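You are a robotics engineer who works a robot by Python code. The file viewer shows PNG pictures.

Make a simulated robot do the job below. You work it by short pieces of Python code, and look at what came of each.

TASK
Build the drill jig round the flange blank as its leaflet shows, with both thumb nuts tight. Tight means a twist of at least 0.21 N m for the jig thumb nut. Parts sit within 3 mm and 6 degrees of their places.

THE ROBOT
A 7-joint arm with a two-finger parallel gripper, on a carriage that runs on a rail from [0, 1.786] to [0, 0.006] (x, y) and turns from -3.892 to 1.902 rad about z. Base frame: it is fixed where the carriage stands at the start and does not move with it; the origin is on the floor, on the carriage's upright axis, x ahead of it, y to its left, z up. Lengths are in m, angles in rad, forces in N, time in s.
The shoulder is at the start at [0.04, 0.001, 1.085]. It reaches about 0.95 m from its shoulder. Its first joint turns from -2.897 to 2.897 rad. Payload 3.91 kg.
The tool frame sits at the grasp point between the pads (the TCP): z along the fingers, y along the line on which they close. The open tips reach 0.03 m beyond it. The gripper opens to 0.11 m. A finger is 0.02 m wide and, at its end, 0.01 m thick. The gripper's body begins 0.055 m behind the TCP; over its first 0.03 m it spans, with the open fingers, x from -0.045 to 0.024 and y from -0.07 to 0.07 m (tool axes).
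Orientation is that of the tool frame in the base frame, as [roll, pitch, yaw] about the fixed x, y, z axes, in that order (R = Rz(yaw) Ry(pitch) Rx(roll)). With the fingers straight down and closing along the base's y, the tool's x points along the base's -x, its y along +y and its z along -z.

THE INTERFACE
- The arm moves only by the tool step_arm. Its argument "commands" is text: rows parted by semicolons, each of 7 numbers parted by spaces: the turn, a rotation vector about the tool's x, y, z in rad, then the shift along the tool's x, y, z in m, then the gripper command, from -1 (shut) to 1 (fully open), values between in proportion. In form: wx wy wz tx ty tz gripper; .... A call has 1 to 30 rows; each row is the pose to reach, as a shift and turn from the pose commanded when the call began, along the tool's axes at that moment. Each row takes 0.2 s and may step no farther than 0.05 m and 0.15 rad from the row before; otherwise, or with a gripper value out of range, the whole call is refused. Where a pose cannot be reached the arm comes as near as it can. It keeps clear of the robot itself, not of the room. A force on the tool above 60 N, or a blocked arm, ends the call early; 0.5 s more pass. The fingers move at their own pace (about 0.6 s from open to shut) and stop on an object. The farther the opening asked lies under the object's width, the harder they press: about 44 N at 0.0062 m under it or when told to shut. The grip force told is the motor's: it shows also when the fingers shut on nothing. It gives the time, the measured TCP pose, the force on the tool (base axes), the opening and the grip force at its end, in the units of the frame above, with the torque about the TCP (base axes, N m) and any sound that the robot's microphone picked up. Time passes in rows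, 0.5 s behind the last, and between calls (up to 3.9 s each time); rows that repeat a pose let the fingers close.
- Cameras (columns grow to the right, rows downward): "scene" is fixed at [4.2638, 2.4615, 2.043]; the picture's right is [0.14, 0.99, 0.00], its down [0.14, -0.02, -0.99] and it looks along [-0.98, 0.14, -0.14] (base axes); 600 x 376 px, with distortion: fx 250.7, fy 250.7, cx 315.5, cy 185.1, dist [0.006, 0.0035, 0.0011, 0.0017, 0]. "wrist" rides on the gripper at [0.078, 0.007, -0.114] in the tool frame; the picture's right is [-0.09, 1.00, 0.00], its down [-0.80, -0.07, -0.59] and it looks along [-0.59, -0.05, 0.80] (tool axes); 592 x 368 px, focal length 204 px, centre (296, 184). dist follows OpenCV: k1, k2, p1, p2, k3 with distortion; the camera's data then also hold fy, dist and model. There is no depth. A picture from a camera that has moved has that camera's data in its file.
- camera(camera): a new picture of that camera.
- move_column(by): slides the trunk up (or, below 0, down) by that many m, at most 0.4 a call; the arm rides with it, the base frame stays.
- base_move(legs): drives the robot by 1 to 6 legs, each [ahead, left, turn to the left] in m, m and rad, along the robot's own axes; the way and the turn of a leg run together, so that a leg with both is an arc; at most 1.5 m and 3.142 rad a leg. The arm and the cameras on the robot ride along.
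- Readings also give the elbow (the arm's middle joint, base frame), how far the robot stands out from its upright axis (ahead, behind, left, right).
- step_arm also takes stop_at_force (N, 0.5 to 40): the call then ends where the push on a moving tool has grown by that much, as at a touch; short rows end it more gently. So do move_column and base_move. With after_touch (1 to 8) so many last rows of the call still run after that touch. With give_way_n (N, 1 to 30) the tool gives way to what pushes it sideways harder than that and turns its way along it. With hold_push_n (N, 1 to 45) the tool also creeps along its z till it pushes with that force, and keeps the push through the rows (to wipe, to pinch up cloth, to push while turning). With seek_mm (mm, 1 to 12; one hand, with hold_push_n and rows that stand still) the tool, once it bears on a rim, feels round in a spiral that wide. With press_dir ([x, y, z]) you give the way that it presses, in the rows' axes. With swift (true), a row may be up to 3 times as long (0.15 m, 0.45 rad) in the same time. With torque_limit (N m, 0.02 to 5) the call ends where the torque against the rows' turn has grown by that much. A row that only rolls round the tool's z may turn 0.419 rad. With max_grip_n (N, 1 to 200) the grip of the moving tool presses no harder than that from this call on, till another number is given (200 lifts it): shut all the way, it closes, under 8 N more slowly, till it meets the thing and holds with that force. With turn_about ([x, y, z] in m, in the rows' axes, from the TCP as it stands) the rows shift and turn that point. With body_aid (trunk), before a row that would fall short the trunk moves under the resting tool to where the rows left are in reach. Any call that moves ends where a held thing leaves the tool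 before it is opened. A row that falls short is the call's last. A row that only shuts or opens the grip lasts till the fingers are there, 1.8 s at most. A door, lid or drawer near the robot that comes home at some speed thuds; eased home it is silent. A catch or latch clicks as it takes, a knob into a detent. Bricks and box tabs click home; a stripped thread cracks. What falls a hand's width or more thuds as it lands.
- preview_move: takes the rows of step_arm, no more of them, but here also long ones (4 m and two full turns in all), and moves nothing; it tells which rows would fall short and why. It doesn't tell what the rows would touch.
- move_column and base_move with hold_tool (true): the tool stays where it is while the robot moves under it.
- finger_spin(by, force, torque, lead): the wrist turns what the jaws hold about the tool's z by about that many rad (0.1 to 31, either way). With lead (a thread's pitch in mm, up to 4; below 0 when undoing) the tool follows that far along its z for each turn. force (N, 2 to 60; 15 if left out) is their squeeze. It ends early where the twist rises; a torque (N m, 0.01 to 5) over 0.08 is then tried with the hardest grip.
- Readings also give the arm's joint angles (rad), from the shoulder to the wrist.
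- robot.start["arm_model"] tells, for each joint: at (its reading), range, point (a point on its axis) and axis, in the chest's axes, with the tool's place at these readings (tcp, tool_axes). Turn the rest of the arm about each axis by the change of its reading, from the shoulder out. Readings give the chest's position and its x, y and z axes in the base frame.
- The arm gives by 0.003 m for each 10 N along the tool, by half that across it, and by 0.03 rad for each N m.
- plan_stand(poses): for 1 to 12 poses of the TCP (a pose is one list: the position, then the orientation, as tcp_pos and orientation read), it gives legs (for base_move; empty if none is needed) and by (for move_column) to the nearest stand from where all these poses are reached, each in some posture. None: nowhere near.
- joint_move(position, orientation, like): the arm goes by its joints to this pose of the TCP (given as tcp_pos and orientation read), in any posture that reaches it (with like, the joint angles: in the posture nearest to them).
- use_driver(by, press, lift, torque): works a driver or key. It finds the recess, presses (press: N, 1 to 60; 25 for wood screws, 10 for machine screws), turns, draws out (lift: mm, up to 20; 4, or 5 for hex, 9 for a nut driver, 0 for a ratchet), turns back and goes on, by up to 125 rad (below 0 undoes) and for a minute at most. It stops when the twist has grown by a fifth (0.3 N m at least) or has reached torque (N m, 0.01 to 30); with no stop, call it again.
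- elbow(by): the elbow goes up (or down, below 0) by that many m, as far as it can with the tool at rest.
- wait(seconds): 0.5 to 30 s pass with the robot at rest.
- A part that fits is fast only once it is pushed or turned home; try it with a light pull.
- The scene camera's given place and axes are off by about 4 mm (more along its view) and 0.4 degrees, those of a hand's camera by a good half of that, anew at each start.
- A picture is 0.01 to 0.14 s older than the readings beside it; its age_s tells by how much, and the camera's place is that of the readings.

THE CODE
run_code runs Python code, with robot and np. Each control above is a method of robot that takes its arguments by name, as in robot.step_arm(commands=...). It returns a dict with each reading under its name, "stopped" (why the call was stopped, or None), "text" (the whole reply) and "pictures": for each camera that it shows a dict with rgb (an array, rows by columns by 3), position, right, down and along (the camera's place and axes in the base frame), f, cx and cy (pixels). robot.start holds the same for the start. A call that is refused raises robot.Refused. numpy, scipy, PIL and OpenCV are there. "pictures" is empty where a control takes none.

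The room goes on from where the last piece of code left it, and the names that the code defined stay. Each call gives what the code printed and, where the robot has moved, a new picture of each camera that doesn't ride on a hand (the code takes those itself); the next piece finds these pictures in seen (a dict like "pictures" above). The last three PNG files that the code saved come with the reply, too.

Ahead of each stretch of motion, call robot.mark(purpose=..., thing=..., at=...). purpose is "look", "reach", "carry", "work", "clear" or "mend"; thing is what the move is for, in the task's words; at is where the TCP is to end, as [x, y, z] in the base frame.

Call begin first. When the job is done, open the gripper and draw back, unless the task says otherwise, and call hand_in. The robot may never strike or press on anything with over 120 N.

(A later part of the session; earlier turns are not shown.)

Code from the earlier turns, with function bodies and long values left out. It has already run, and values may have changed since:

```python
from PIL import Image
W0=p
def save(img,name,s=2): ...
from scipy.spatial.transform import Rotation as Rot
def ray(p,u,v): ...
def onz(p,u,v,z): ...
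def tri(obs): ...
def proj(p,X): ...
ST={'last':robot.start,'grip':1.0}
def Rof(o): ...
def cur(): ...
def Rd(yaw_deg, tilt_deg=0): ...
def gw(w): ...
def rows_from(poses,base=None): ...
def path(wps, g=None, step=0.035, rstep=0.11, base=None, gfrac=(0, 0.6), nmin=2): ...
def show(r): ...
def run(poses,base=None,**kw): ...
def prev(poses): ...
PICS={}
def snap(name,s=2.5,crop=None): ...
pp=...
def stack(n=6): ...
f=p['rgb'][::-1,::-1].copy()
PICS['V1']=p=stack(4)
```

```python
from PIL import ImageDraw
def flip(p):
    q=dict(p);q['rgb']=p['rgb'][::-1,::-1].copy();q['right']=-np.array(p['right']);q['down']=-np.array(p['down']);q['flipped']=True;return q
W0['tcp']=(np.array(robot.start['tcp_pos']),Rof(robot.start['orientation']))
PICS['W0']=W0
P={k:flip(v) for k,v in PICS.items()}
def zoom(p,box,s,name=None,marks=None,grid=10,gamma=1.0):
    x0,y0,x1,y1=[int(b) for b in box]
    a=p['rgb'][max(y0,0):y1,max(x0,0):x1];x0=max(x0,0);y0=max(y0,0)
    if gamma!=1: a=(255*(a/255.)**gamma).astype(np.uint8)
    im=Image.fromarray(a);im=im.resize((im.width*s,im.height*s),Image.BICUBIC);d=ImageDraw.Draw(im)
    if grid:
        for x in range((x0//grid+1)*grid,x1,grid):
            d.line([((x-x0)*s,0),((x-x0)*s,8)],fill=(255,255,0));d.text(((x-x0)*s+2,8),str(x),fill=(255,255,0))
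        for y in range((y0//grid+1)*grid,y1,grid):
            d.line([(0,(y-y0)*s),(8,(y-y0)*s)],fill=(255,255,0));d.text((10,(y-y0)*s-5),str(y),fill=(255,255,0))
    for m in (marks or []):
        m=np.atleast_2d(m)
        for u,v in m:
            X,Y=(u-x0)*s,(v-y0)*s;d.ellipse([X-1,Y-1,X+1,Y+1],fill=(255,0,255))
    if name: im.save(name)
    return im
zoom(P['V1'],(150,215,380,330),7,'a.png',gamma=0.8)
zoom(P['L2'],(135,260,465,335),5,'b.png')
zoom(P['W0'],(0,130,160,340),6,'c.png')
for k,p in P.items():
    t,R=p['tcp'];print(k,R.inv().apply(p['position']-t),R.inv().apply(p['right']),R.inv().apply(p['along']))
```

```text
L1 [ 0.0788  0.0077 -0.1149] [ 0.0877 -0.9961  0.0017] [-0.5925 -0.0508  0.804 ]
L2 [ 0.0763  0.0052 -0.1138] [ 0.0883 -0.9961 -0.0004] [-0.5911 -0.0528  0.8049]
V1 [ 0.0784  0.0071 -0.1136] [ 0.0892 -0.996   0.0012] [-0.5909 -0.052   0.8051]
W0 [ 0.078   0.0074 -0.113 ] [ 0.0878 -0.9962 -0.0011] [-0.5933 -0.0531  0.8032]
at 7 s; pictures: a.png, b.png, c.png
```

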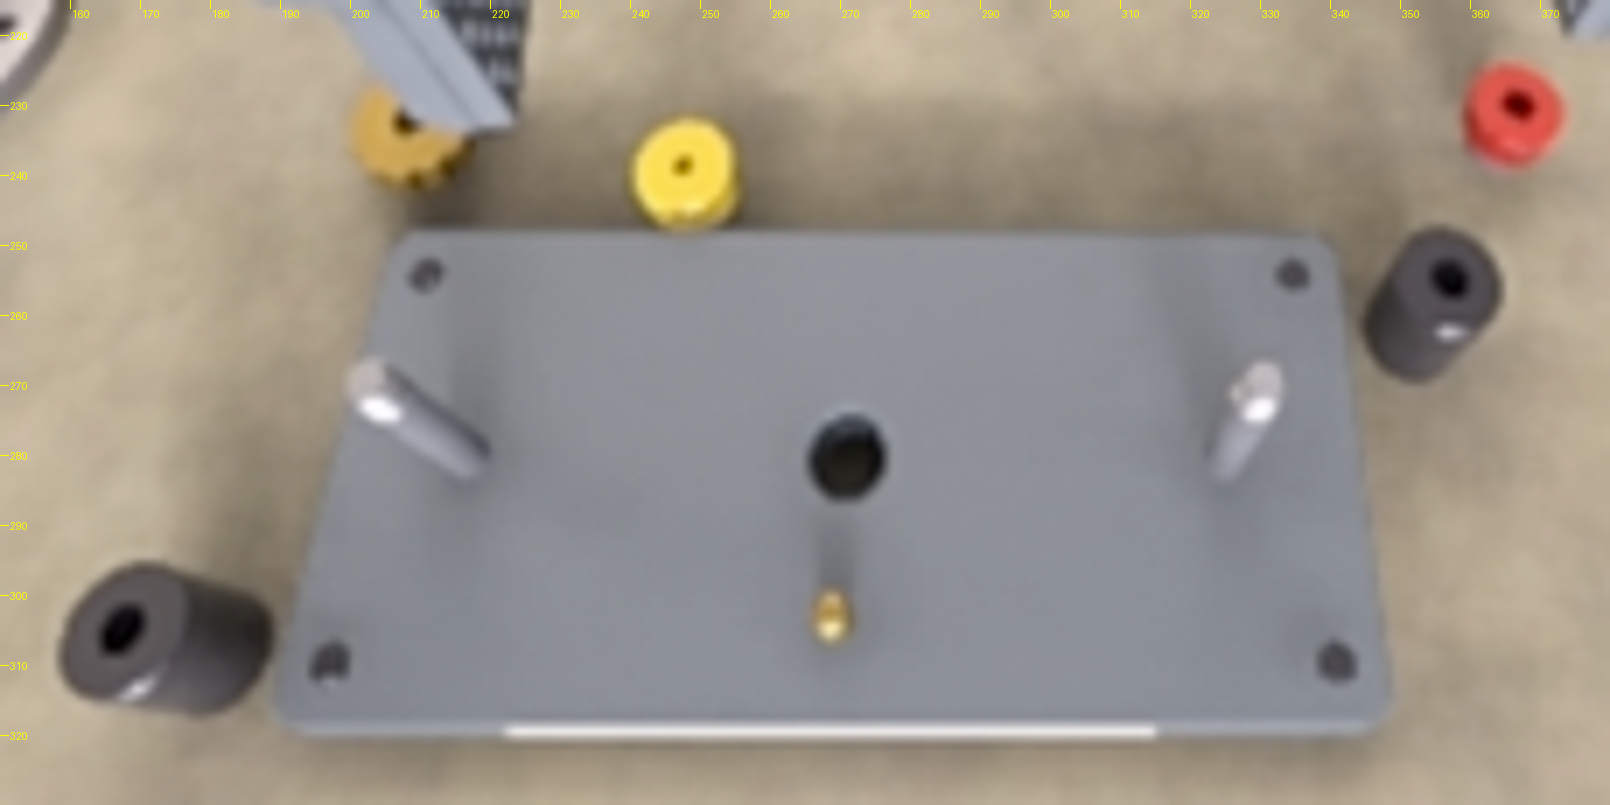

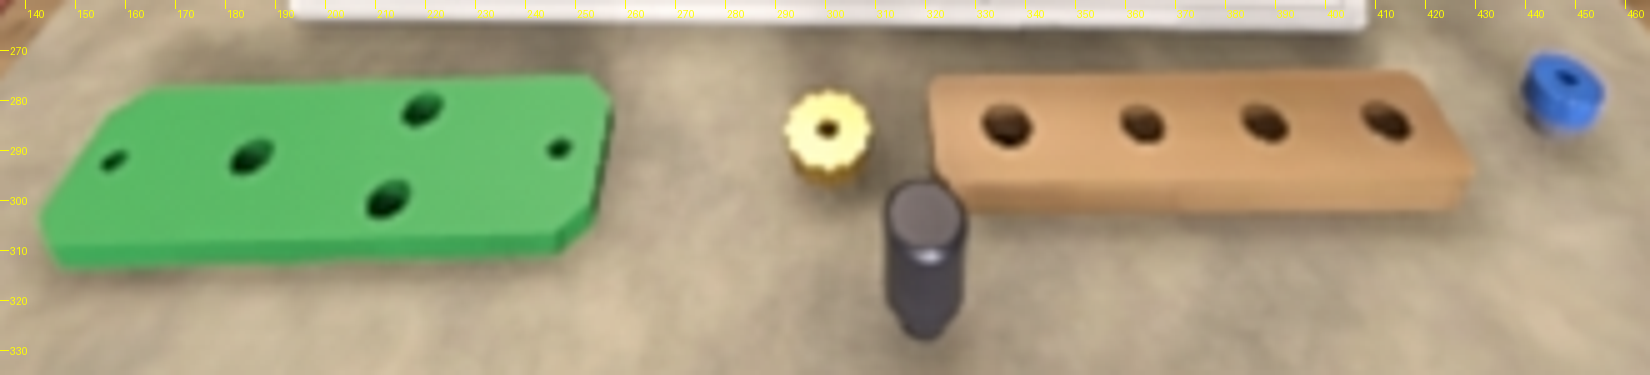

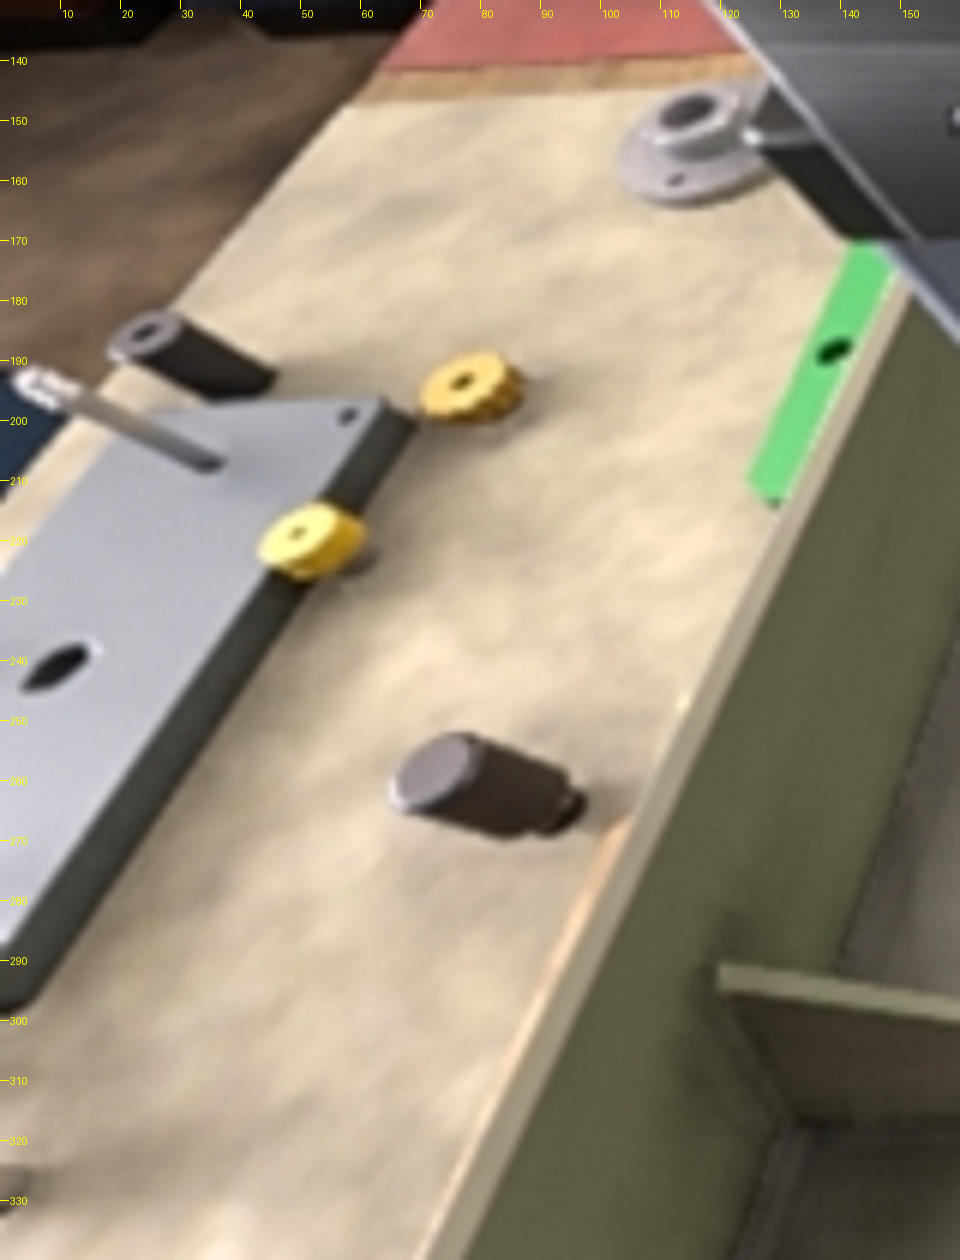

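```python
for i in range(3):
    r=robot.camera(camera='wrist');p=r['pictures']['wrist'];print(p['position'],p['right'],p['along'],r.keys())
def Tm(p,R):
    T=np.eye(4);T[:3,:3]=R.as_matrix();T[:3,3]=p;return T
def Tcam(p):
    s=-1 if p.get('flipped') else 1
    M=np.array([s*np.array(p['right']),s*np.array(p['down']),p['along']]).T
    return Tm(p['position'],Rot.from_matrix(M))
tg=[Tm([0.575,0.04,1.16],Rd(95,37)),Tm([0.56,0.11,1.12],Rd(95,27)),Tm([0.56,0.21,1.08],Rd(95,0))]
ks=['W0','L1','L2','V1']
C=Tm(*P['W0']['tcp'])
for i,k in enumerate(ks):
    if i: C=C@np.linalg.inv(Tm(*P[ks[i-1]]['tcp']))@tg[i-1]
    X=np.linalg.inv(C)@Tcam(P[k]);print(k,'cmd',C[:3,3],'cam in cmd',X[:3,3],Rot.from_matrix(X[:3,:3]).as_rotvec())
    X=np.linalg.inv(Tm(*P[k]['tcp']))@Tcam(P[k]);print(k,'rd ',P[k]['tcp'][0],'cam in rd ',X[:3,3],Rot.from_matrix(X[:3,:3]).as_rotvec())
V=P['V1'];W=P['W0'];L=P['L2']
def v1(x,y):return (V,150+x/7,215+y/7)
def w0(x,y):return (W,x/6,130+y/6)
def l2(x,y):return (L,135+x/5,260+y/5)
print('hole',tri([v1(848,458),w0(56,668)]))
print('screw',tri([v1(427,275),w0(348,416)]))
print('yellow',tri([v1(683,166),w0(298,533)]))
print('nut1',tri([v1(405,122),w0(463,382)]))
print('spacer1',tri([v1(122,629),w0(146,333)]))
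print('stud1',tri([v1(368,378),w0(30,385)]))
print('pin',tri([l2(925,216),w0(437,772),(V,925/3,150+66/3)]))
print('ghole',tri([l2(388,200),w0(834,351),(V,668/3,150+64/3)]))
print('nut2',tri([l2(828,128),(V,881/3,150+37/3)]))
print('flange',tri([w0(688,111),(V,386/3,150+188/3)]),tri([w0(677,180),(V,451/3,150+206/3)]))
```

```text
[0.5583 0.2878 1.1942] [ 1.     -0.0041 -0.0031] [-0.005  -0.5959 -0.8031] dict_keys(['stopped', 'text', 'taken', 'pictures'])
[0.5583 0.2878 1.1942] [ 1.     -0.0041 -0.0031] [-0.005  -0.5959 -0.8031] dict_keys(['stopped', 'text', 'taken', 'pictures'])
[0.5583 0.2878 1.1942] [ 1.     -0.0041 -0.0031] [-0.005  -0.5959 -0.8031] dict_keys(['stopped', 'text', 'taken', 'pictures'])
W0 cmd [ 0.4724 -0.3378  1.1599] cam in cmd [ 0.078   0.0074 -0.113 ] [-0.4821 -0.5282  1.5961]
W0 rd  [ 0.4724 -0.3378  1.1599] cam in rd  [ 0.078   0.0074 -0.113 ] [-0.4821 -0.5282  1.5961]
L1 cmd [0.575 0.04  1.16 ] cam in cmd [ 0.0801  0.0076 -0.1142] [-0.486  -0.5267  1.6038]
L1 rd  [0.5747 0.0404 1.1589] cam in rd  [ 0.0788  0.0077 -0.1149] [-0.4834 -0.5251  1.5971]
L2 cmd [0.5598 0.1096 1.1213] cam in cmd [ 0.078   0.0062 -0.1126] [-0.486  -0.5249  1.5997]
L2 rd  [0.5612 0.1105 1.1199] cam in rd  [ 0.0763  0.0052 -0.1138] [-0.4804 -0.5256  1.5974]
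V1 cmd [0.5585 0.2092 1.0817] cam in cmd [ 0.0786  0.0061 -0.1123] [-0.486  -0.5293  1.5991]
V1 rd  [0.5574 0.2087 1.0809] cam in rd  [ 0.0784  0.0071 -0.1136] [-0.4813 -0.5244  1.5988]
hole (array([0.5936, 0.2241, 0.8781]), [0.0011, 0.0011])
screw (array([0.6887, 0.1866, 0.878 ]), [0.0015, 0.0015])
yellow (array([0.6339, 0.1651, 0.8858]), [0.0013, 0.0013])
nut1 (array([0.7017, 0.1514, 0.8784]), [0.0008, 0.0008])
spacer1 (array([0.7185, 0.2561, 0.8997]), [0.0011, 0.0011])
stud1 (array([0.6693, 0.2231, 0.9359]), [0.0001, 0.0001])
pin (array([0.535 , 0.0485, 0.9082]), [0.0005, 0.0014, 0.0011])
ghole (array([0.7069, 0.018 , 0.8738]), [0.0012, 0.0016, 0.001])
nut2 (array([0.5615, 0.0068, 0.889 ]), [0.0007, 0.0007])
flange (array([0.8398, 0.1197, 0.8875]), [0.0006, 0.0006]) (array([0.8113, 0.1229, 0.8722]), [0.0012, 0.0012])
at 7 s; pictures: none, as the robot has not moved
```

```python
Xs=[np.linalg.inv(Tm(*P[k]['tcp']))@Tcam(P[k]) for k in ks]
X0=Tm(np.array([0.078,0.007,-0.114]),Rot.from_matrix(np.array([X[:3,:3] for X in Xs])).mean())
def camt(X,rgb=None):
    return dict(position=X[:3,3],right=-X[:3,0],down=-X[:3,1],along=X[:3,2],f=204.4,cx=296.,cy=184.,rgb=rgb,flipped=True)
avg=np.mean([P[k]['rgb'] for k in ('V1',)],0).astype(np.uint8)
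ct=camt(X0,avg)
def fingerpts(w):
    pts=[]
    for s in(-1,1):
        for x in(-0.01,0.01):
            for z in np.arange(-0.04,0.0301,0.005): pts.append([x,s*w/2,z])
        pts.append([0.01,s*(w/2+0.01),0.03]);pts.append([0.01,s*(w/2+0.005),0.03])
    return np.array(pts)
m=proj(ct,fingerpts(0.11))
a=zoom(ct,(140,160,240,245),9,marks=[m],gamma=0.8);b=zoom(ct,(355,145,455,230),9,marks=[m],gamma=0.8)
def hcat(ims,name):
    im=Image.new('RGB',(sum(i.width for i in ims),max(i.height for i in ims)));x=0
    for i in ims: im.paste(i,(x,0));x+=i.width
    im.save(name)
hcat([a,b],'a.png')
```

```text
at 7 s; pictures: a.png
```

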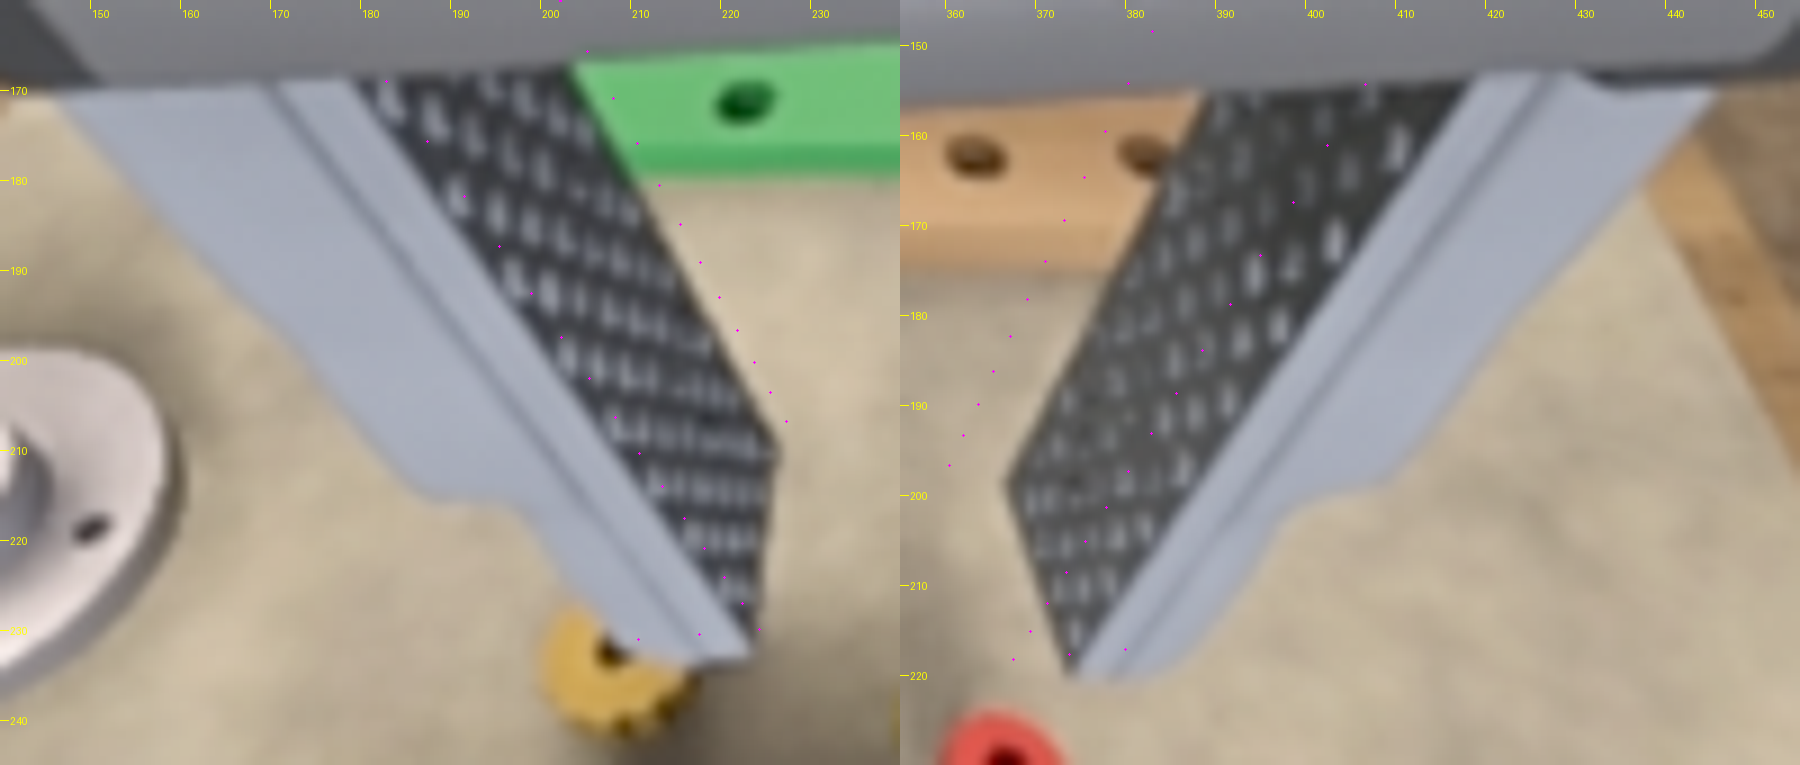

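```python
LOG=[]
X0[:3,3]=np.mean([X[:3,3] for X in Xs],0)
def sync():
    p=robot.camera(camera='wrist')['pictures']['wrist'];r=ST['last']
    Tr=Tm(np.array(r['tcp_pos']),Rof(r['orientation']));Tc=Tcam(p)
    LOG.append((Tr,Tc,ST.get('cmd'),r.get('joint angles')))
    T=Tc@np.linalg.inv(X0);ST['pose']=(T[:3,3].copy(),Rot.from_matrix(T[:3,:3]));return p
def cur(): return ST['pose']
def show(r):
    p,R=cur();e=np.degrees(R.as_euler('xyz'))
    print('t',r.get('t'),'tcp',p,'rpy',e.round(2),'rd',r.get('tcp_pos'),'F',r.get('ft_force'),'M',r.get('moment'),'w',r.get('width'),r.get('finger_force'),'stopped',r.get('stopped'))
    known=('t:','tcp_pos','orientation','ft_force','moment','width','finger_force','joint angles','elbow','trunk travel','robot x','stands out','chest')
    for l in r['text'].split('\n'):
        if not l.startswith(known): print('   >',l)
def after(r):
    ST['last']=r;sync();show(r);return r
def run(poses,base=None,**kw):
    assert len(poses)<=30,len(poses)
    r=robot.step_arm(commands=rows_from(poses,base),**kw)
    ST['grip']=poses[-1][2];ST['cmd']=(np.array(poses[-1][0]),poses[-1][1]);return after(r)
def shot(name,n=5):
    p=flip(stack(n));p['width']=ST['last']['width'];P[name]=p;return p
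sync();print(cur()[0])
robot.mark(purpose='reach',thing='centre pin',at=[0.535,0.0485,0.914])
r=run(path([([0.54,0.09,1.02],Rd(91)),([0.535,0.0485,0.96],Rd(90))],g=gw(0.05)))
p=shot('A1');zoom(p,(0,140,592,368),3,'a.png',grid=20)
zoom(p,(230,150,370,270),9,'b.png',gamma=0.8,marks=[proj(camt(X0),fingerpts(p['width']))])
```

```text
[0.5576 0.2094 1.0805]
t 8.5 tcp [0.534  0.0464 0.9597] rpy [-179.91   -0.16   89.99] rd [0.5336, 0.0495, 0.9605] F [1.3, -0.2, 0.7] M [0.02, 0.01, 0.0] w 0.0498 0.0 stopped None
   > joints allow a turn about the tool's z of: [2.269, -5.585]
at 8 s; pictures: scene, a.png, b.png
```

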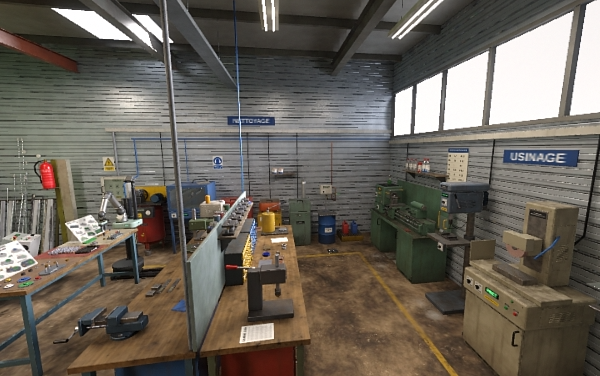

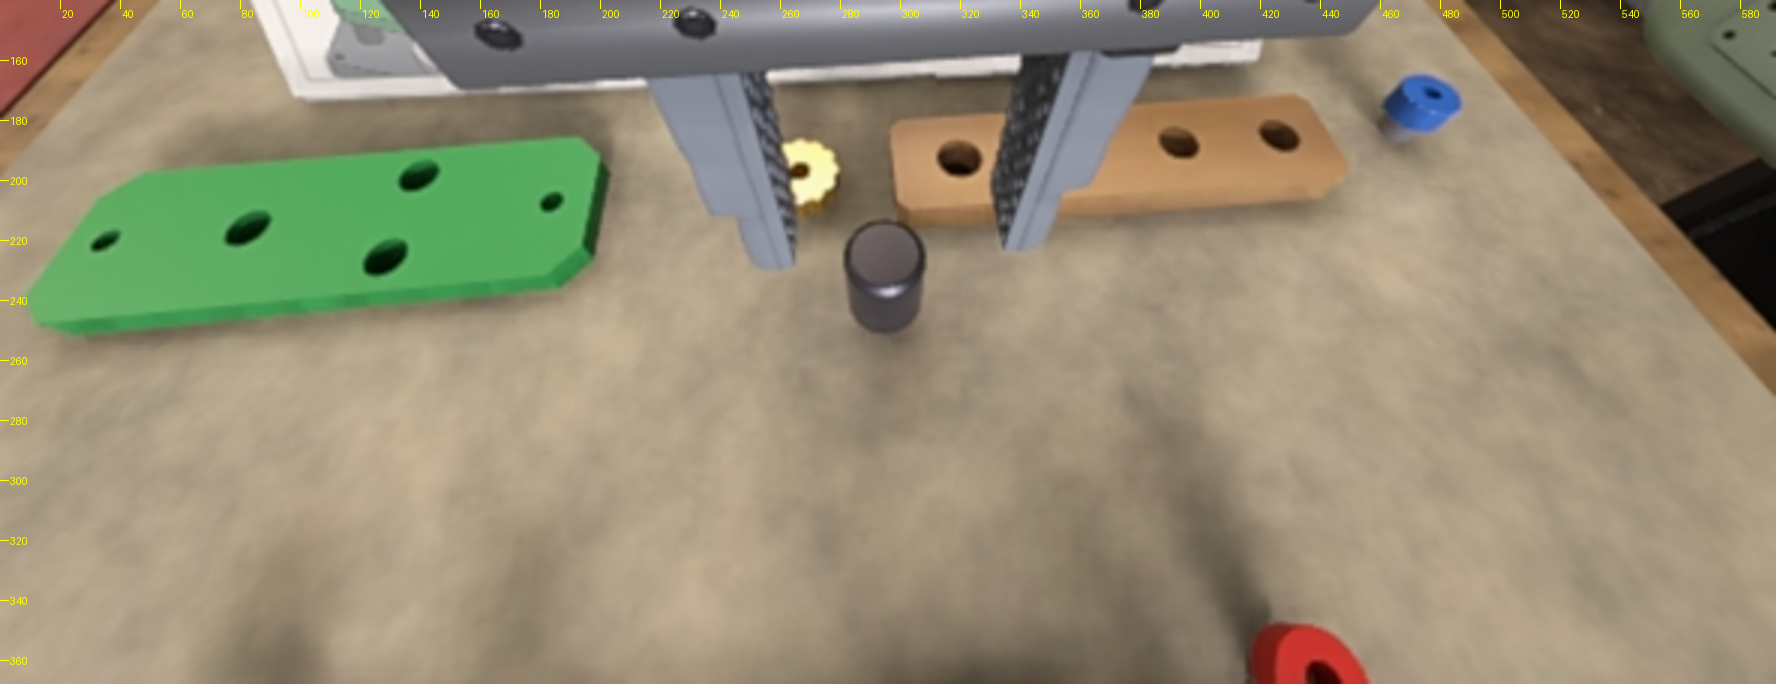

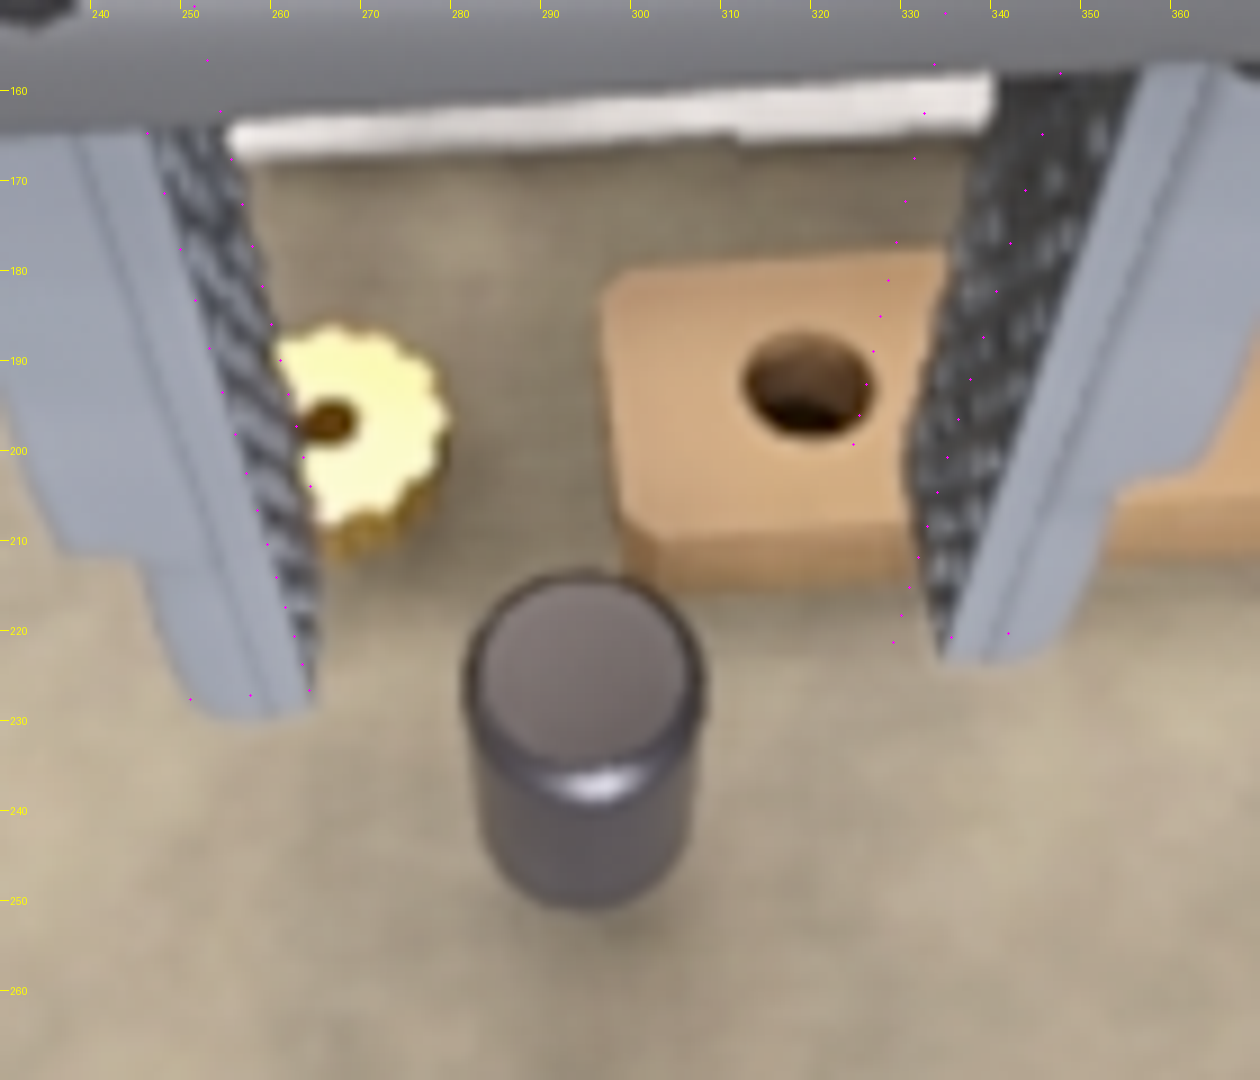

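```python
from scipy.optimize import least_squares
from scipy.ndimage import map_coordinates, gaussian_filter1d
def samp(img,uv):
    return np.stack([map_coordinates(img[...,c].astype(float),[uv[...,1]-0.5,uv[...,0]-0.5],order=3,mode='nearest') for c in range(3)],-1)
def circ(c,r,th): return np.stack([c[0]+r*np.cos(th),c[1]+r*np.sin(th),np.full_like(th,c[2])],-1)
def onzs(p,uv,z):
    d=p['along']+((uv[:,0]-p['cx'])/p['f'])[:,None]*p['right']+((uv[:,1]-p['cy'])/p['f'])[:,None]*p['down']
    return p['position']+d*((z-p['position'][2])/d[:,2])[:,None]
def fitc(p,c,r,arc=(0,360),win=2.0,fixr=False,sign=0,it=3,n=48):
    # edge fit of a level circle at height c[2]; returns centre, radius, pixel of centre, rms(px), edge pixels
    c=np.array(c,float);arcs=[arc] if np.isscalar(arc[0]) else arc
    th=np.concatenate([np.radians(np.linspace(a[0],a[1],max(4,int(n*(a[1]-a[0])/360)),endpoint=False)) for a in arcs])
    for k in range(it):
        uv=proj(p,circ(c,r,th));tg_=proj(p,circ(c,r,th+1e-3))-uv
        nr=np.stack([tg_[:,1],-tg_[:,0]],-1);nr/=np.linalg.norm(nr,axis=1)[:,None]
        nr*=np.sign(np.sum(nr*(uv-proj(p,c)),1))[:,None]
        w=win if k==0 else min(win,1.3)
        s=np.arange(-w,w+1e-6,0.1);v=samp(p['rgb'],uv[:,None,:]+nr[:,None,:]*s[None,:,None])
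        g=np.gradient(gaussian_filter1d(v,2,axis=1,mode='nearest'),axis=1)
        gm=np.linalg.norm(g,axis=2) if sign==0 else sign*g.sum(2)
        i=gm.argmax(1);ok=(i>0)&(i<len(s)-1)
        e=(uv+nr*s[i][:,None])[ok]
        if ok.sum()<5: return c,r,proj(p,c),9.,e
        X=onzs(p,e,c[2]);sc=p['f']/((c-p['position'])@p['along'])
        fun=lambda x:(np.hypot(X[:,0]-x[0],X[:,1]-x[1])-(r if fixr else x[2]))*sc
        so=least_squares(fun,[c[0],c[1],r],loss='soft_l1',f_scale=0.2,x_scale=1e-3)
        c[:2]=so.x[:2]
        if not fixr:r=so.x[2]
    return c,r,proj(p,c),float(np.sqrt(np.mean(so.fun**2))),e
OBS={}
def addc(name,k,uv,z,r,**kw):
    c0=onz(P[k],uv[0],uv[1],z);kw.setdefault('sign',1)
    c,r,px,rms,e=fitc(P[k],c0,r,**kw);print(name,k,c,round(2000*r,1),'px',px.round(2),'from',np.round(uv,1),round(rms,2))
    if rms<1: OBS[(name,k)]=px
    return e
a1=lambda x,y:(x/3,140+y/3);vb=lambda x,y:(x/3,150+y/3)
zg=0.873
addc('gS1','A1',a1(105,241),zg,.004);addc('gS1','L2',l2(114,161)[1:],zg,.004)
addc('gS2','A1',a1(551,202),zg,.004);addc('gS2','L2',l2(559,149)[1:],zg,.004);addc('gS2','V1',vb(749,44),zg,.004,win=1)
addc('gR','A1',a1(248,228),zg,.007);addc('gR','L2',l2(252,157)[1:],zg,.007)
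addc('gB','A1',a1(385,257),zg,.007);addc('gB','L2',l2(388,200)[1:],zg,.007);addc('gB','V1',vb(668,64),zg,.007);addc('gB','W0',w0(834,351)[1:],zg,.007)
addc('gY','A1',a1(419,175),zg,.007);addc('gY','L2',l2(422,110)[1:],zg,.007)
zr=0.878
addc('r1','A1',a1(959,158),zr,.008);addc('r1','L2',l2(1007,126)[1:],zr,.008);addc('r1','V1',vb(967,37),zr,.008)
addc('r2','L2',l2(1143,124)[1:],zr,.007);addc('r2','V1',vb(1033,37),zr,.007)
addc('r3','A1',a1(1179,143),zr,.007);addc('r3','L2',l2(1265,123)[1:],zr,.007);addc('r3','V1',vb(1091,37),zr,.007)
addc('r4','A1',a1(1280,136),zr,.007);addc('r4','L2',l2(1387,122)[1:],zr,.007)
addc('hole','V1',v1(848,458)[1:],zr,.008);addc('hole','W0',w0(56,668)[1:],zr,.008)
addc('sc1','V1',v1(427,275)[1:],zr,.0035);addc('sc1','W0',w0(348,416)[1:],zr,.0035)
addc('sp1','V1',v1(122,629)[1:],.9,.004);addc('sp1','W0',w0(146,333)[1:],.9,.004)
addc('yel','V1',v1(683,166)[1:],.886,.002,win=1);addc('yel','W0',w0(298,533)[1:],.886,.002,win=1)
addc('fl','V1',vb(386,188),.8875,.011);addc('fl','W0',w0(688,111)[1:],.8875,.011)
addc('flh','V1',vb(451,206),.872,.0035);addc('flh','W0',w0(677,180)[1:],.872,.0035,win=1)
addc('nut2','A1',(266.5,196.8),.878,.003,arc=(90,330));addc('nut2','L2',l2(828,128)[1:],.878,.003)
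addc('blue','A1',a1(1434,94),.886,.003);addc('blue','L2',l2(1567,78)[1:],.886,.003)
for k,uv in (('A1',(295,224)),('L2',l2(925,216)[1:]),('V1',vb(925,66)),('W0',w0(437,772)[1:])):
    addc('pin',k,uv,.908,.0095,sign=-1,win=1.2)
```

```text
gS1 A1 [0.8113 0.0008 0.873 ] 7.8 px [ 35.36 220.21] from [ 35.  220.3] 0.16
gS1 L2 [0.8073 0.0032 0.873 ] 7.1 px [157.92 292.13] from [157.8 292.2] 0.09
gS2 A1 [ 0.6559 -0.0015  0.873 ] 7.9 px [183.98 207.28] from [183.7 207.3] 0.12
gS2 L2 [0.654  0.0011 0.873 ] 7.0 px [246.92 289.77] from [246.8 289.8] 0.07
gS2 V1 [ 0.6531 -0.0001  0.873 ] 6.3 px [249.81 165.11] from [249.7 164.7] 0.11
gR A1 [ 0.7633 -0.0001  0.873 ] 13.8 px [ 82.77 215.92] from [ 82.7 216. ] 0.15
gR L2 [0.7597 0.0024 0.873 ] 13.1 px [185.46 291.31] from [185.4 291.4] 0.11
gB A1 [0.709  0.0162 0.873 ] 13.9 px [128.61 225.65] from [128.3 225.7] 0.11
gB L2 [0.7063 0.0182 0.873 ] 13.2 px [212.8  299.74] from [212.6 300. ] 0.09
gB V1 [0.7058 0.0169 0.873 ] 12.9 px [222.95 171.34] from [222.7 171.3] 0.07
gB W0 [0.7093 0.0189 0.873 ] 11.6 px [139.02 188.59] from [139.  188.5] 0.17
gY A1 [ 0.7096 -0.0179  0.873 ] 13.8 px [139.69 198.49] from [139.7 198.3] 0.13
gY L2 [ 0.7067 -0.0151  0.873 ] 13.2 px [219.63 281.86] from [219.4 282. ] 0.12
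r1 A1 [ 0.5017 -0.0044  0.878 ] 16.7 px [319.83 192.7 ] from [319.7 192.7] 0.13
r1 L2 [ 0.5023 -0.0017  0.878 ] 16.1 px [336.38 285.  ] from [336.4 285.2] 0.1
r1 V1 [ 0.5008 -0.0031  0.878 ] 15.9 px [322.43 162.33] from [322.3 162.3] 0.34
r2 L2 [ 0.4571 -0.0015  0.878 ] 14.3 px [363.51 284.73] from [363.6 284.8] 0.09
r2 V1 [ 0.4554 -0.0027  0.878 ] 13.6 px [344.18 162.48] from [344.3 162.3] 0.06
r3 A1 [ 0.4151 -0.0042  0.878 ] 15.1 px [392.86 187.48] from [393.  187.7] 0.12
r3 L2 [ 0.4168 -0.0012  0.878 ] 14.1 px [387.9  284.51] from [388.  284.6] 0.12
r3 V1 [ 0.4151 -0.0027  0.878 ] 14.0 px [363.39 162.45] from [363.7 162.3] 0.08
r4 A1 [ 0.3743 -0.004   0.878 ] 14.8 px [426.39 185.17] from [426.7 185.3] 0.14
r4 L2 [ 0.3769 -0.0013  0.878 ] 14.1 px [412.15 284.08] from [412.4 284.4] 0.17
hole V1 [0.5926 0.2243 0.878 ] 15.7 px [271.09 280.39] from [271.1 280.4] 0.13
hole W0 [0.5949 0.2238 0.878 ] 14.9 px [  9.58 241.31] from [  9.3 241.3] 0.22
sc1 V1 [0.6872 0.1873 0.878 ] 7.1 px [210.97 254.41] from [211.  254.3] 0.13
sc1 W0 [0.6901 0.1871 0.878 ] 6.8 px [ 57.96 199.47] from [ 58.  199.3] 0.19
sp1 V1 [0.717  0.2564 0.9   ] 7.5 px [167.54 304.89] from [167.4 304.9] 0.11
sp1 W0 [0.7197 0.2566 0.9   ] 7.6 px [ 24.15 185.49] from [ 24.3 185.5] 0.12
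yel V1 [0.6326 0.1656 0.886 ] 4.0 px [247.64 238.7 ] from [247.6 238.7] 0.07
yel W0 [0.6351 0.1652 0.886 ] 4.9 px [ 49.56 218.91] from [ 49.7 218.8] 0.11
fl V1 [0.8376 0.1214 0.8875] 23.1 px [129.09 213.43] from [128.7 212.7] 0.14
fl W0 [0.84   0.1201 0.8875] 21.7 px [114.53 148.68] from [114.7 148.5] 0.11
flh V1 [0.8098 0.1237 0.872 ] 5.9 px [150.33 218.88] from [150.3 218.7] 0.11
flh W0 [0.8129 0.124  0.872 ] 7.3 px [112.71 160.08] from [112.8 160. ] 0.09
nut2 A1 [ 0.5627 -0.0039  0.878 ] 7.2 px [266.71 196.96] from [266.5 196.8] 0.08
nut2 L2 [ 0.5625 -0.0011  0.878 ] 6.5 px [300.6  285.84] from [300.6 285.6] 0.11
blue A1 [ 0.3105 -0.0134  0.886 ] 5.8 px [477.44 171.13] from [478.  171.3] 0.15
blue L2 [ 0.3144 -0.0104  0.886 ] 5.6 px [448.34 275.55] from [448.4 275.6] 0.13
pin A1 [0.5349 0.0466 0.908 ] 19.4 px [294.81 224.46] from [295 224] 0.34
pin L2 [0.5348 0.0487 0.908 ] 18.7 px [320.   303.02] from [320.  303.2] 0.32
pin V1 [0.5342 0.0487 0.908 ] 18.3 px [308.2 172.2] from [308.3 172. ] 0.59
pin W0 [0.5362 0.0479 0.908 ] 15.8 px [ 73.05 258.79] from [ 72.8 258.7] 0.48
at 8 s; pictures: none, as the robot has not moved
```

```python
inv=np.linalg.inv
SRC={}
C=Tm(*P['W0']['tcp'])
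for i,k in enumerate(ks):
    if i: C=C@inv(Tm(*P[ks[i-1]]['tcp']))@tg[i-1]
    SRC[k]=dict(rd=Tm(*P[k]['tcp']),cam=Tcam(P[k])@inv(X0),cmd=C.copy())
C=C@inv(SRC['V1']['cam'])@Tm([0.535,0.0485,0.96],Rd(90))
SRC['A1']=dict(rd=LOG[-1][0],cam=LOG[-1][1]@inv(X0),cmd=C.copy());ST['chain']=C.copy()
FING=[(0.11,1,1,(223.8,233.0)),(0.11,-1,1,(226.7,209.5)),(0.11,1,-1,(373.5,220.3)),(0.11,-1,-1,(366.6,198.5)),(0.05,1,1,(264.8,229.3)),(0.05,1,-1,(334.4,223.4)),(0.05,-1,-1,(330.2,201.5))]
def dT(x): return Tm(x[:3],Rot.from_rotvec(x[3:6]))
def camof(T,X,f=204.4,rgb=None):
    M=T@X;return dict(position=M[:3,3],right=-M[:3,0],down=-M[:3,1],along=M[:3,2],f=f,cx=296.,cy=184.,rgb=rgb,flipped=True)
def perr(A,B): return np.r_[A[:3,3]-B[:3,3],Rot.from_matrix(A[:3,:3]@B[:3,:3].T).as_rotvec()]
SAMEZ=[['gS1','gS2','gR','gB','gY'],['r1','r2','r3','r4'],['hole','sc1']]
PT={};POSE={};CAL={'X':X0.copy()}
def BA(verbose=True,sp=0.25,cmdsig=0.001):
    keys=[k for k in SRC if any(o[1]==k for o in OBS)]
    names=sorted({n for n,k in OBS if sum(1 for m,j in OBS if m==n)>1 or any(n in g for g in SAMEZ)})
    init=[]
    for n in names:
        ob=[(P[k],*OBS[(m,k)]) for m,k in OBS if m==n]
        init.append(PT[n] if n in PT else (tri(ob)[0] if len(ob)>1 else onz(*ob[0],0.878)))
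    nk=len(keys)
    def unpack(x):
        X=X0@dT(x[:6]);Ts={k:Tm(SRC[k]['cam'][:3,3]+x[8+6*i:11+6*i],Rot.from_rotvec(x[11+6*i:14+6*i])*Rot.from_matrix(SRC[k]['cam'][:3,:3])) for i,k in enumerate(keys)}
        return X,Ts,dict(zip(names,x[8+6*nk:].reshape(-1,3)))
    def res(x,parts=False):
        X,Ts,pt=unpack(x);R=[x[:3]/0.002,x[3:6]/0.004,[x[6]/0.003,(x[7]-0.009)/0.001]];cams={k:camof(Ts[k],X) for k in keys};vis={}
        for (n,k),uv in OBS.items():
            if n in pt: vis[(n,k)]=proj(cams[k],pt[n])-uv;R.append(vis[(n,k)]/sp)
        for k in keys:
            for s,T in SRC[k].items():
                e=perr(Ts[k],T);R.append(e/(np.array([cmdsig]*3+[.005]*3) if s=='cmd' else np.array([.001]*3+[.002]*3)))
        c=camof(np.eye(4),X)
        for w,sx,sy,uv in FING: R.append((proj(c,[sx*x[7],sy*(w/2+x[6]),0.03])-uv)/0.6)
        for g in SAMEZ:
            z=np.array([pt[n][2] for n in g if n in pt])
            if len(z): R.append((z-z.mean())/0.0001)
        return vis if parts else np.concatenate(R)
    x0=np.r_[np.zeros(7),0.01,np.zeros(6*nk),np.ravel(init)]
    so=least_squares(res,x0,x_scale=1e-3,loss='soft_l1',f_scale=2)
    X,Ts,pt=unpack(so.x);PT.update(pt);POSE.update(Ts);CAL['X']=X
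    for k in keys: P[k].update(camof(Ts[k],X,rgb=P[k]['rgb']))
    vis=res(so.x,True)
    print('X',X[:3,3],'rot',so.x[3:6],'pad',so.x[6:8],'rms',np.sqrt(np.mean(np.square(list(vis.values())))))
    print('bad',{k:v.round(1) for k,v in vis.items() if np.abs(v).max()>0.55})
    if verbose:
        for k in keys:
            print(k,Ts[k][:3,3],*[s+str((perr(T,Ts[k])*1000).round(1)) for s,T in SRC[k].items()])
        for n in names: print(n,pt[n])
BA()
```

```text
X [ 0.0748  0.0087 -0.1121] rot [-0.0001  0.0009 -0.0013] pad [0.0014 0.0097] rms 0.06045596755772433
bad {}
W0 [ 0.4724 -0.3376  1.1595] rd[-0.  -0.2  0.4  1.2  0.5 -0.8] cam[ 0.1  0.2 -0.3 -0.4 -1.2 -0.3] cmd[-0.  -0.2  0.4  1.2  0.5 -0.8]
L2 [0.5599 0.1098 1.1208] rd[ 1.3  0.7 -0.9 -0.4 -0.8  0.5] cam[-0.3 -0.7 -0.4  0.6 -0.1  0.1] cmd[-0.  -0.1  0.5  2.2  4.1 -0.3]
V1 [0.5583 0.2091 1.0813] rd[-0.9 -0.4 -0.4 -1.1  1.1 -0.1] cam[-0.7  0.3 -0.8  0.2  0.3 -1.1] cmd[0.2 0.2 0.4 4.9 1.7 1.2]
A1 [0.5343 0.0483 0.9599] rd[-0.7  1.2  0.6  0.5 -0.9 -0.1] cam[-0.3 -1.9 -0.2 -0.7  0.   0.5] cmd[ 1.8  0.6  0.6  1.1 -0.1  3. ]
blue [ 0.3195 -0.011   0.8898]
fl [0.8392 0.1197 0.8883]
flh [0.8109 0.1224 0.8738]
gB [0.7076 0.0173 0.8759]
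gR [0.7606 0.0016 0.8759]
gS1 [0.8076 0.0026 0.8759]
gS2 [0.6556 0.0002 0.8759]
gY [ 0.7081 -0.0158  0.8759]
hole [0.5951 0.2216 0.8796]
nut2 [ 0.5649 -0.0042  0.878 ]
pin [0.5373 0.0468 0.9095]
r1 [ 0.5052 -0.0022  0.8817]
r2 [ 0.4605 -0.002   0.8817]
r3 [ 0.4208 -0.0021  0.8817]
r4 [ 0.3811 -0.002   0.8817]
sc1 [0.6893 0.185  0.8796]
sp1 [0.7184 0.2537 0.9017]
yel [0.635  0.1634 0.8876]
at 8 s; pictures: none, as the robot has not moved
```

```python
ST['p']=POSE['A1'][:3,3].copy();ST['var']=0.0003**2;ST['Rc']=Rot.from_matrix(ST['chain'][:3,:3]);ST['Rm']=Rot.from_matrix(POSE['A1'][:3,:3])
def cur(): return ST['p'].copy(),ST['Rc']
def after(r,pred=None,trust=True):
    ST['last']=r
    p=robot.camera(camera='wrist')['pictures']['wrist']
    Tr=Tm(np.array(r['tcp_pos']),Rof(r['orientation']));Tc=Tcam(p)@inv(X0)
    pm=(Tr[:3,3]+Tc[:3,3])/2;Rm=Rot.from_matrix([Tr[:3,:3],Tc[:3,:3]]).mean();ST['Rm']=Rm;ST['src']=dict(rd=Tr,cam=Tc)
    if pred is not None and trust and np.linalg.norm(pred[0]-pm)<0.0035:
        d=np.linalg.norm(pred[0]-ST['p'])+0.2*(ST['Rc'].inv()*pred[1]).magnitude()
        v=ST['var']+(0.00015+min(0.0008,0.004*d))**2;K=v/(v+0.0007**2)
        ST['p']=pred[0]+K*(pm-pred[0]);ST['var']=v*(1-K)
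        ST['src']['cmd']=Tm(pred[0],pred[1])
    else:
        ST['p']=pm;ST['var']=0.0007**2
    if pred is not None and (pred[1].inv()*Rm).magnitude()<0.015:
        ST['Rc']=pred[1]*Rot.from_rotvec(0.3*(pred[1].inv()*Rm).as_rotvec())
    else: ST['Rc']=Rm
    print('t',r.get('t'),'est',ST['p'],'meas',pm,'rpy',np.degrees(Rm.as_euler('xyz')).round(2),'F',r.get('ft_force'),'M',r.get('moment'),'w',r.get('width'),r.get('finger_force'),'stopped',r.get('stopped'))
    known=('t:','tcp_pos','orientation','ft_force','moment','width','finger_force','joint angles','elbow','trunk travel','robot x','stands out','chest')
    for l in r['text'].split('\n'):
        if not l.startswith(known): print('   >',l)
    return r
def run(poses,**kw):
    assert len(poses)<=30,len(poses)
    r=robot.step_arm(commands=rows_from(poses),**kw)
    ST['grip']=poses[-1][2]
    special=any(k in kw for k in('hold_push_n','give_way_n','seek_mm'))
    return after(r,(np.array(poses[-1][0],float),poses[-1][1]),trust=not special and not r['stopped'])
def shot(name,n=5):
    p=flip(stack(n));p['width']=ST['last']['width'];SRC[name]=dict(ST['src'])
    p.update(camof(Tm(ST['p'],ST['Rm']),CAL['X'],rgb=p['rgb']));p['T']=Tm(ST['p'],ST['Rm']);P[name]=p;return p
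def shut(pp,g=-1,n=1): return pp+[(pp[-1][0],pp[-1][1],g)]*n
pin=PT['pin'].copy()
r=run(shut(path([([pin[0],pin[1],0.917],Rd(90))],step=0.02)))
p=shot('A2');zoom(p,(230,140,370,260),8,'a.png',gamma=0.7)
```

```text
t 10.3 est [0.5376 0.0469 0.9171] meas [0.5384 0.047  0.9175] rpy [-179.88   -0.23   90.03] F [-0.9, -0.2, 0.2] M [-0.02, 0.0, 0.01] w 0.023 43.9 stopped None
   > joints allow a turn about the tool's z of: [2.269, -5.585]
at 10 s; pictures: scene, a.png
```

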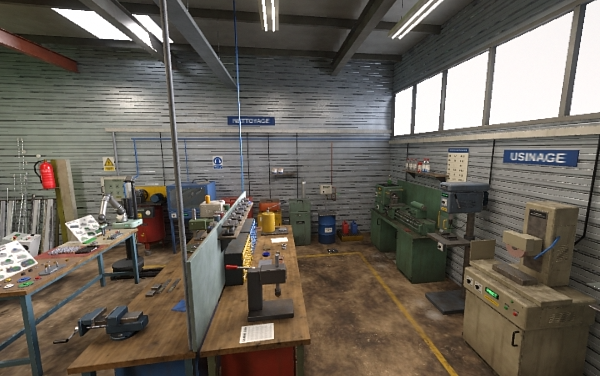

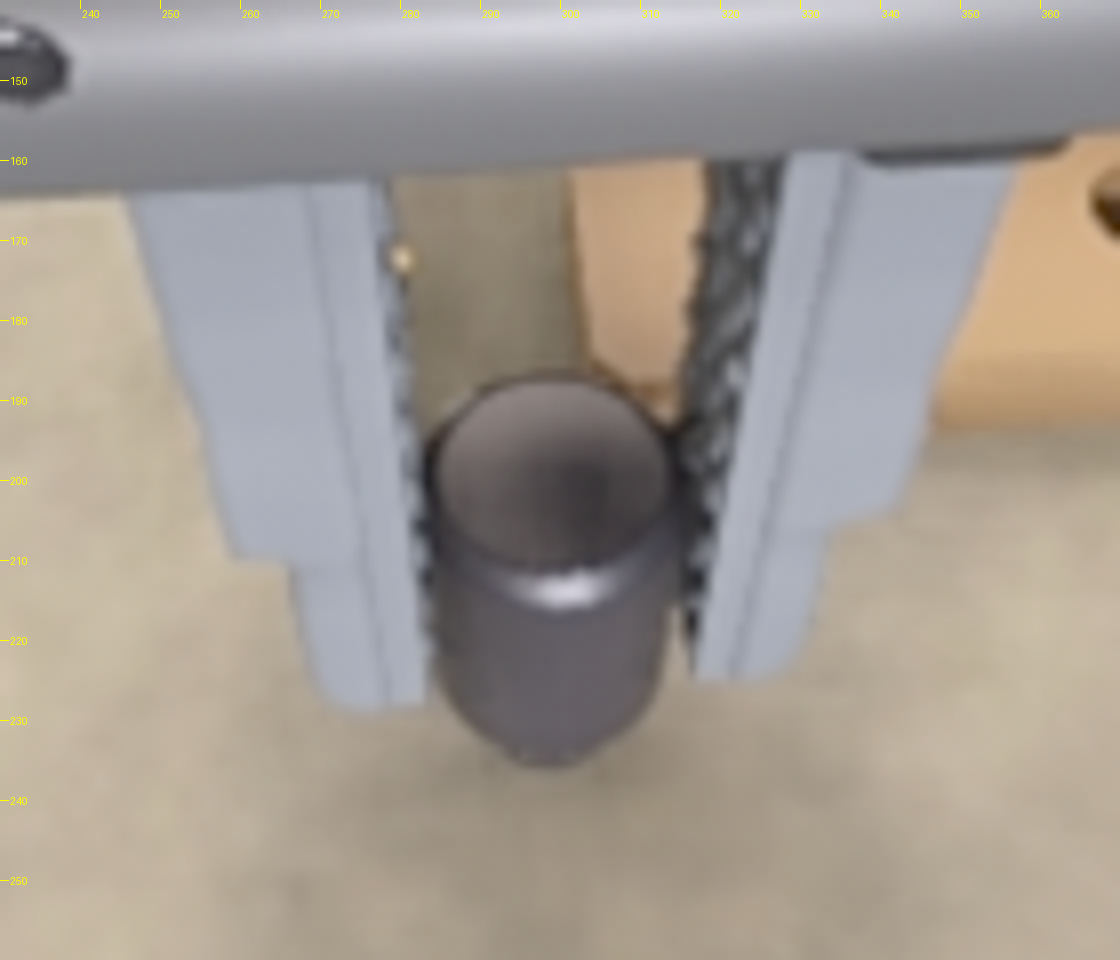

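```python
p=P['A2']
c,r_,px,rms,e=fitc(p,[pin[0],pin[1],pin[2]],0.01,sign=-1,win=1.5,arc=(150,390));print(c,r_,rms,c-ST['p'])
c2,r2,px,rms,e2=fitc(p,[pin[0],pin[1],0.8637],0.007,win=2,arc=(50,130));print(c2,r2,rms)
th=np.linspace(0,2*np.pi,60)
zoom(p,(270,175,330,245),12,'b.png',gamma=0.7,marks=[e,e2,proj(p,circ([c[0],c[1],0.878],0.012,th))])
hole=PT['hole'].copy()
robot.mark(purpose='carry',thing='centre pin',at=[hole[0],hole[1],0.919])
r=run(path([([0.538,0.05,0.95],Rd(90)),([0.575,0.13,0.975],Rd(90)),([0.594,0.212,0.965],Rd(90)),([hole[0],hole[1],0.945],Rd(90))],step=0.03))
p=shot('A3');zoom(p,(130,150,470,330),5,'a.png',gamma=0.8,marks=[proj(p,circ(hole,0.008,th)),proj(p,PT['sc1'])])
```

```text
[0.5377 0.0468 0.9095] 0.009755595212898453 0.24178645966396642 [ 0.0001 -0.0001 -0.0076]
[0.5376 0.0473 0.8637] 0.007753226842467461 0.11387752612704172
t 12.6 est [0.5961 0.2214 0.9455] meas [0.5966 0.2213 0.9458] rpy [-179.98    0.31   90.04] F [0.4, -0.1, -0.5] M [-0.01, -0.02, -0.01] w 0.023 43.9 stopped None
   > joints allow a turn about the tool's z of: [1.571, -5.585]
at 13 s; pictures: scene, b.png, a.png
```

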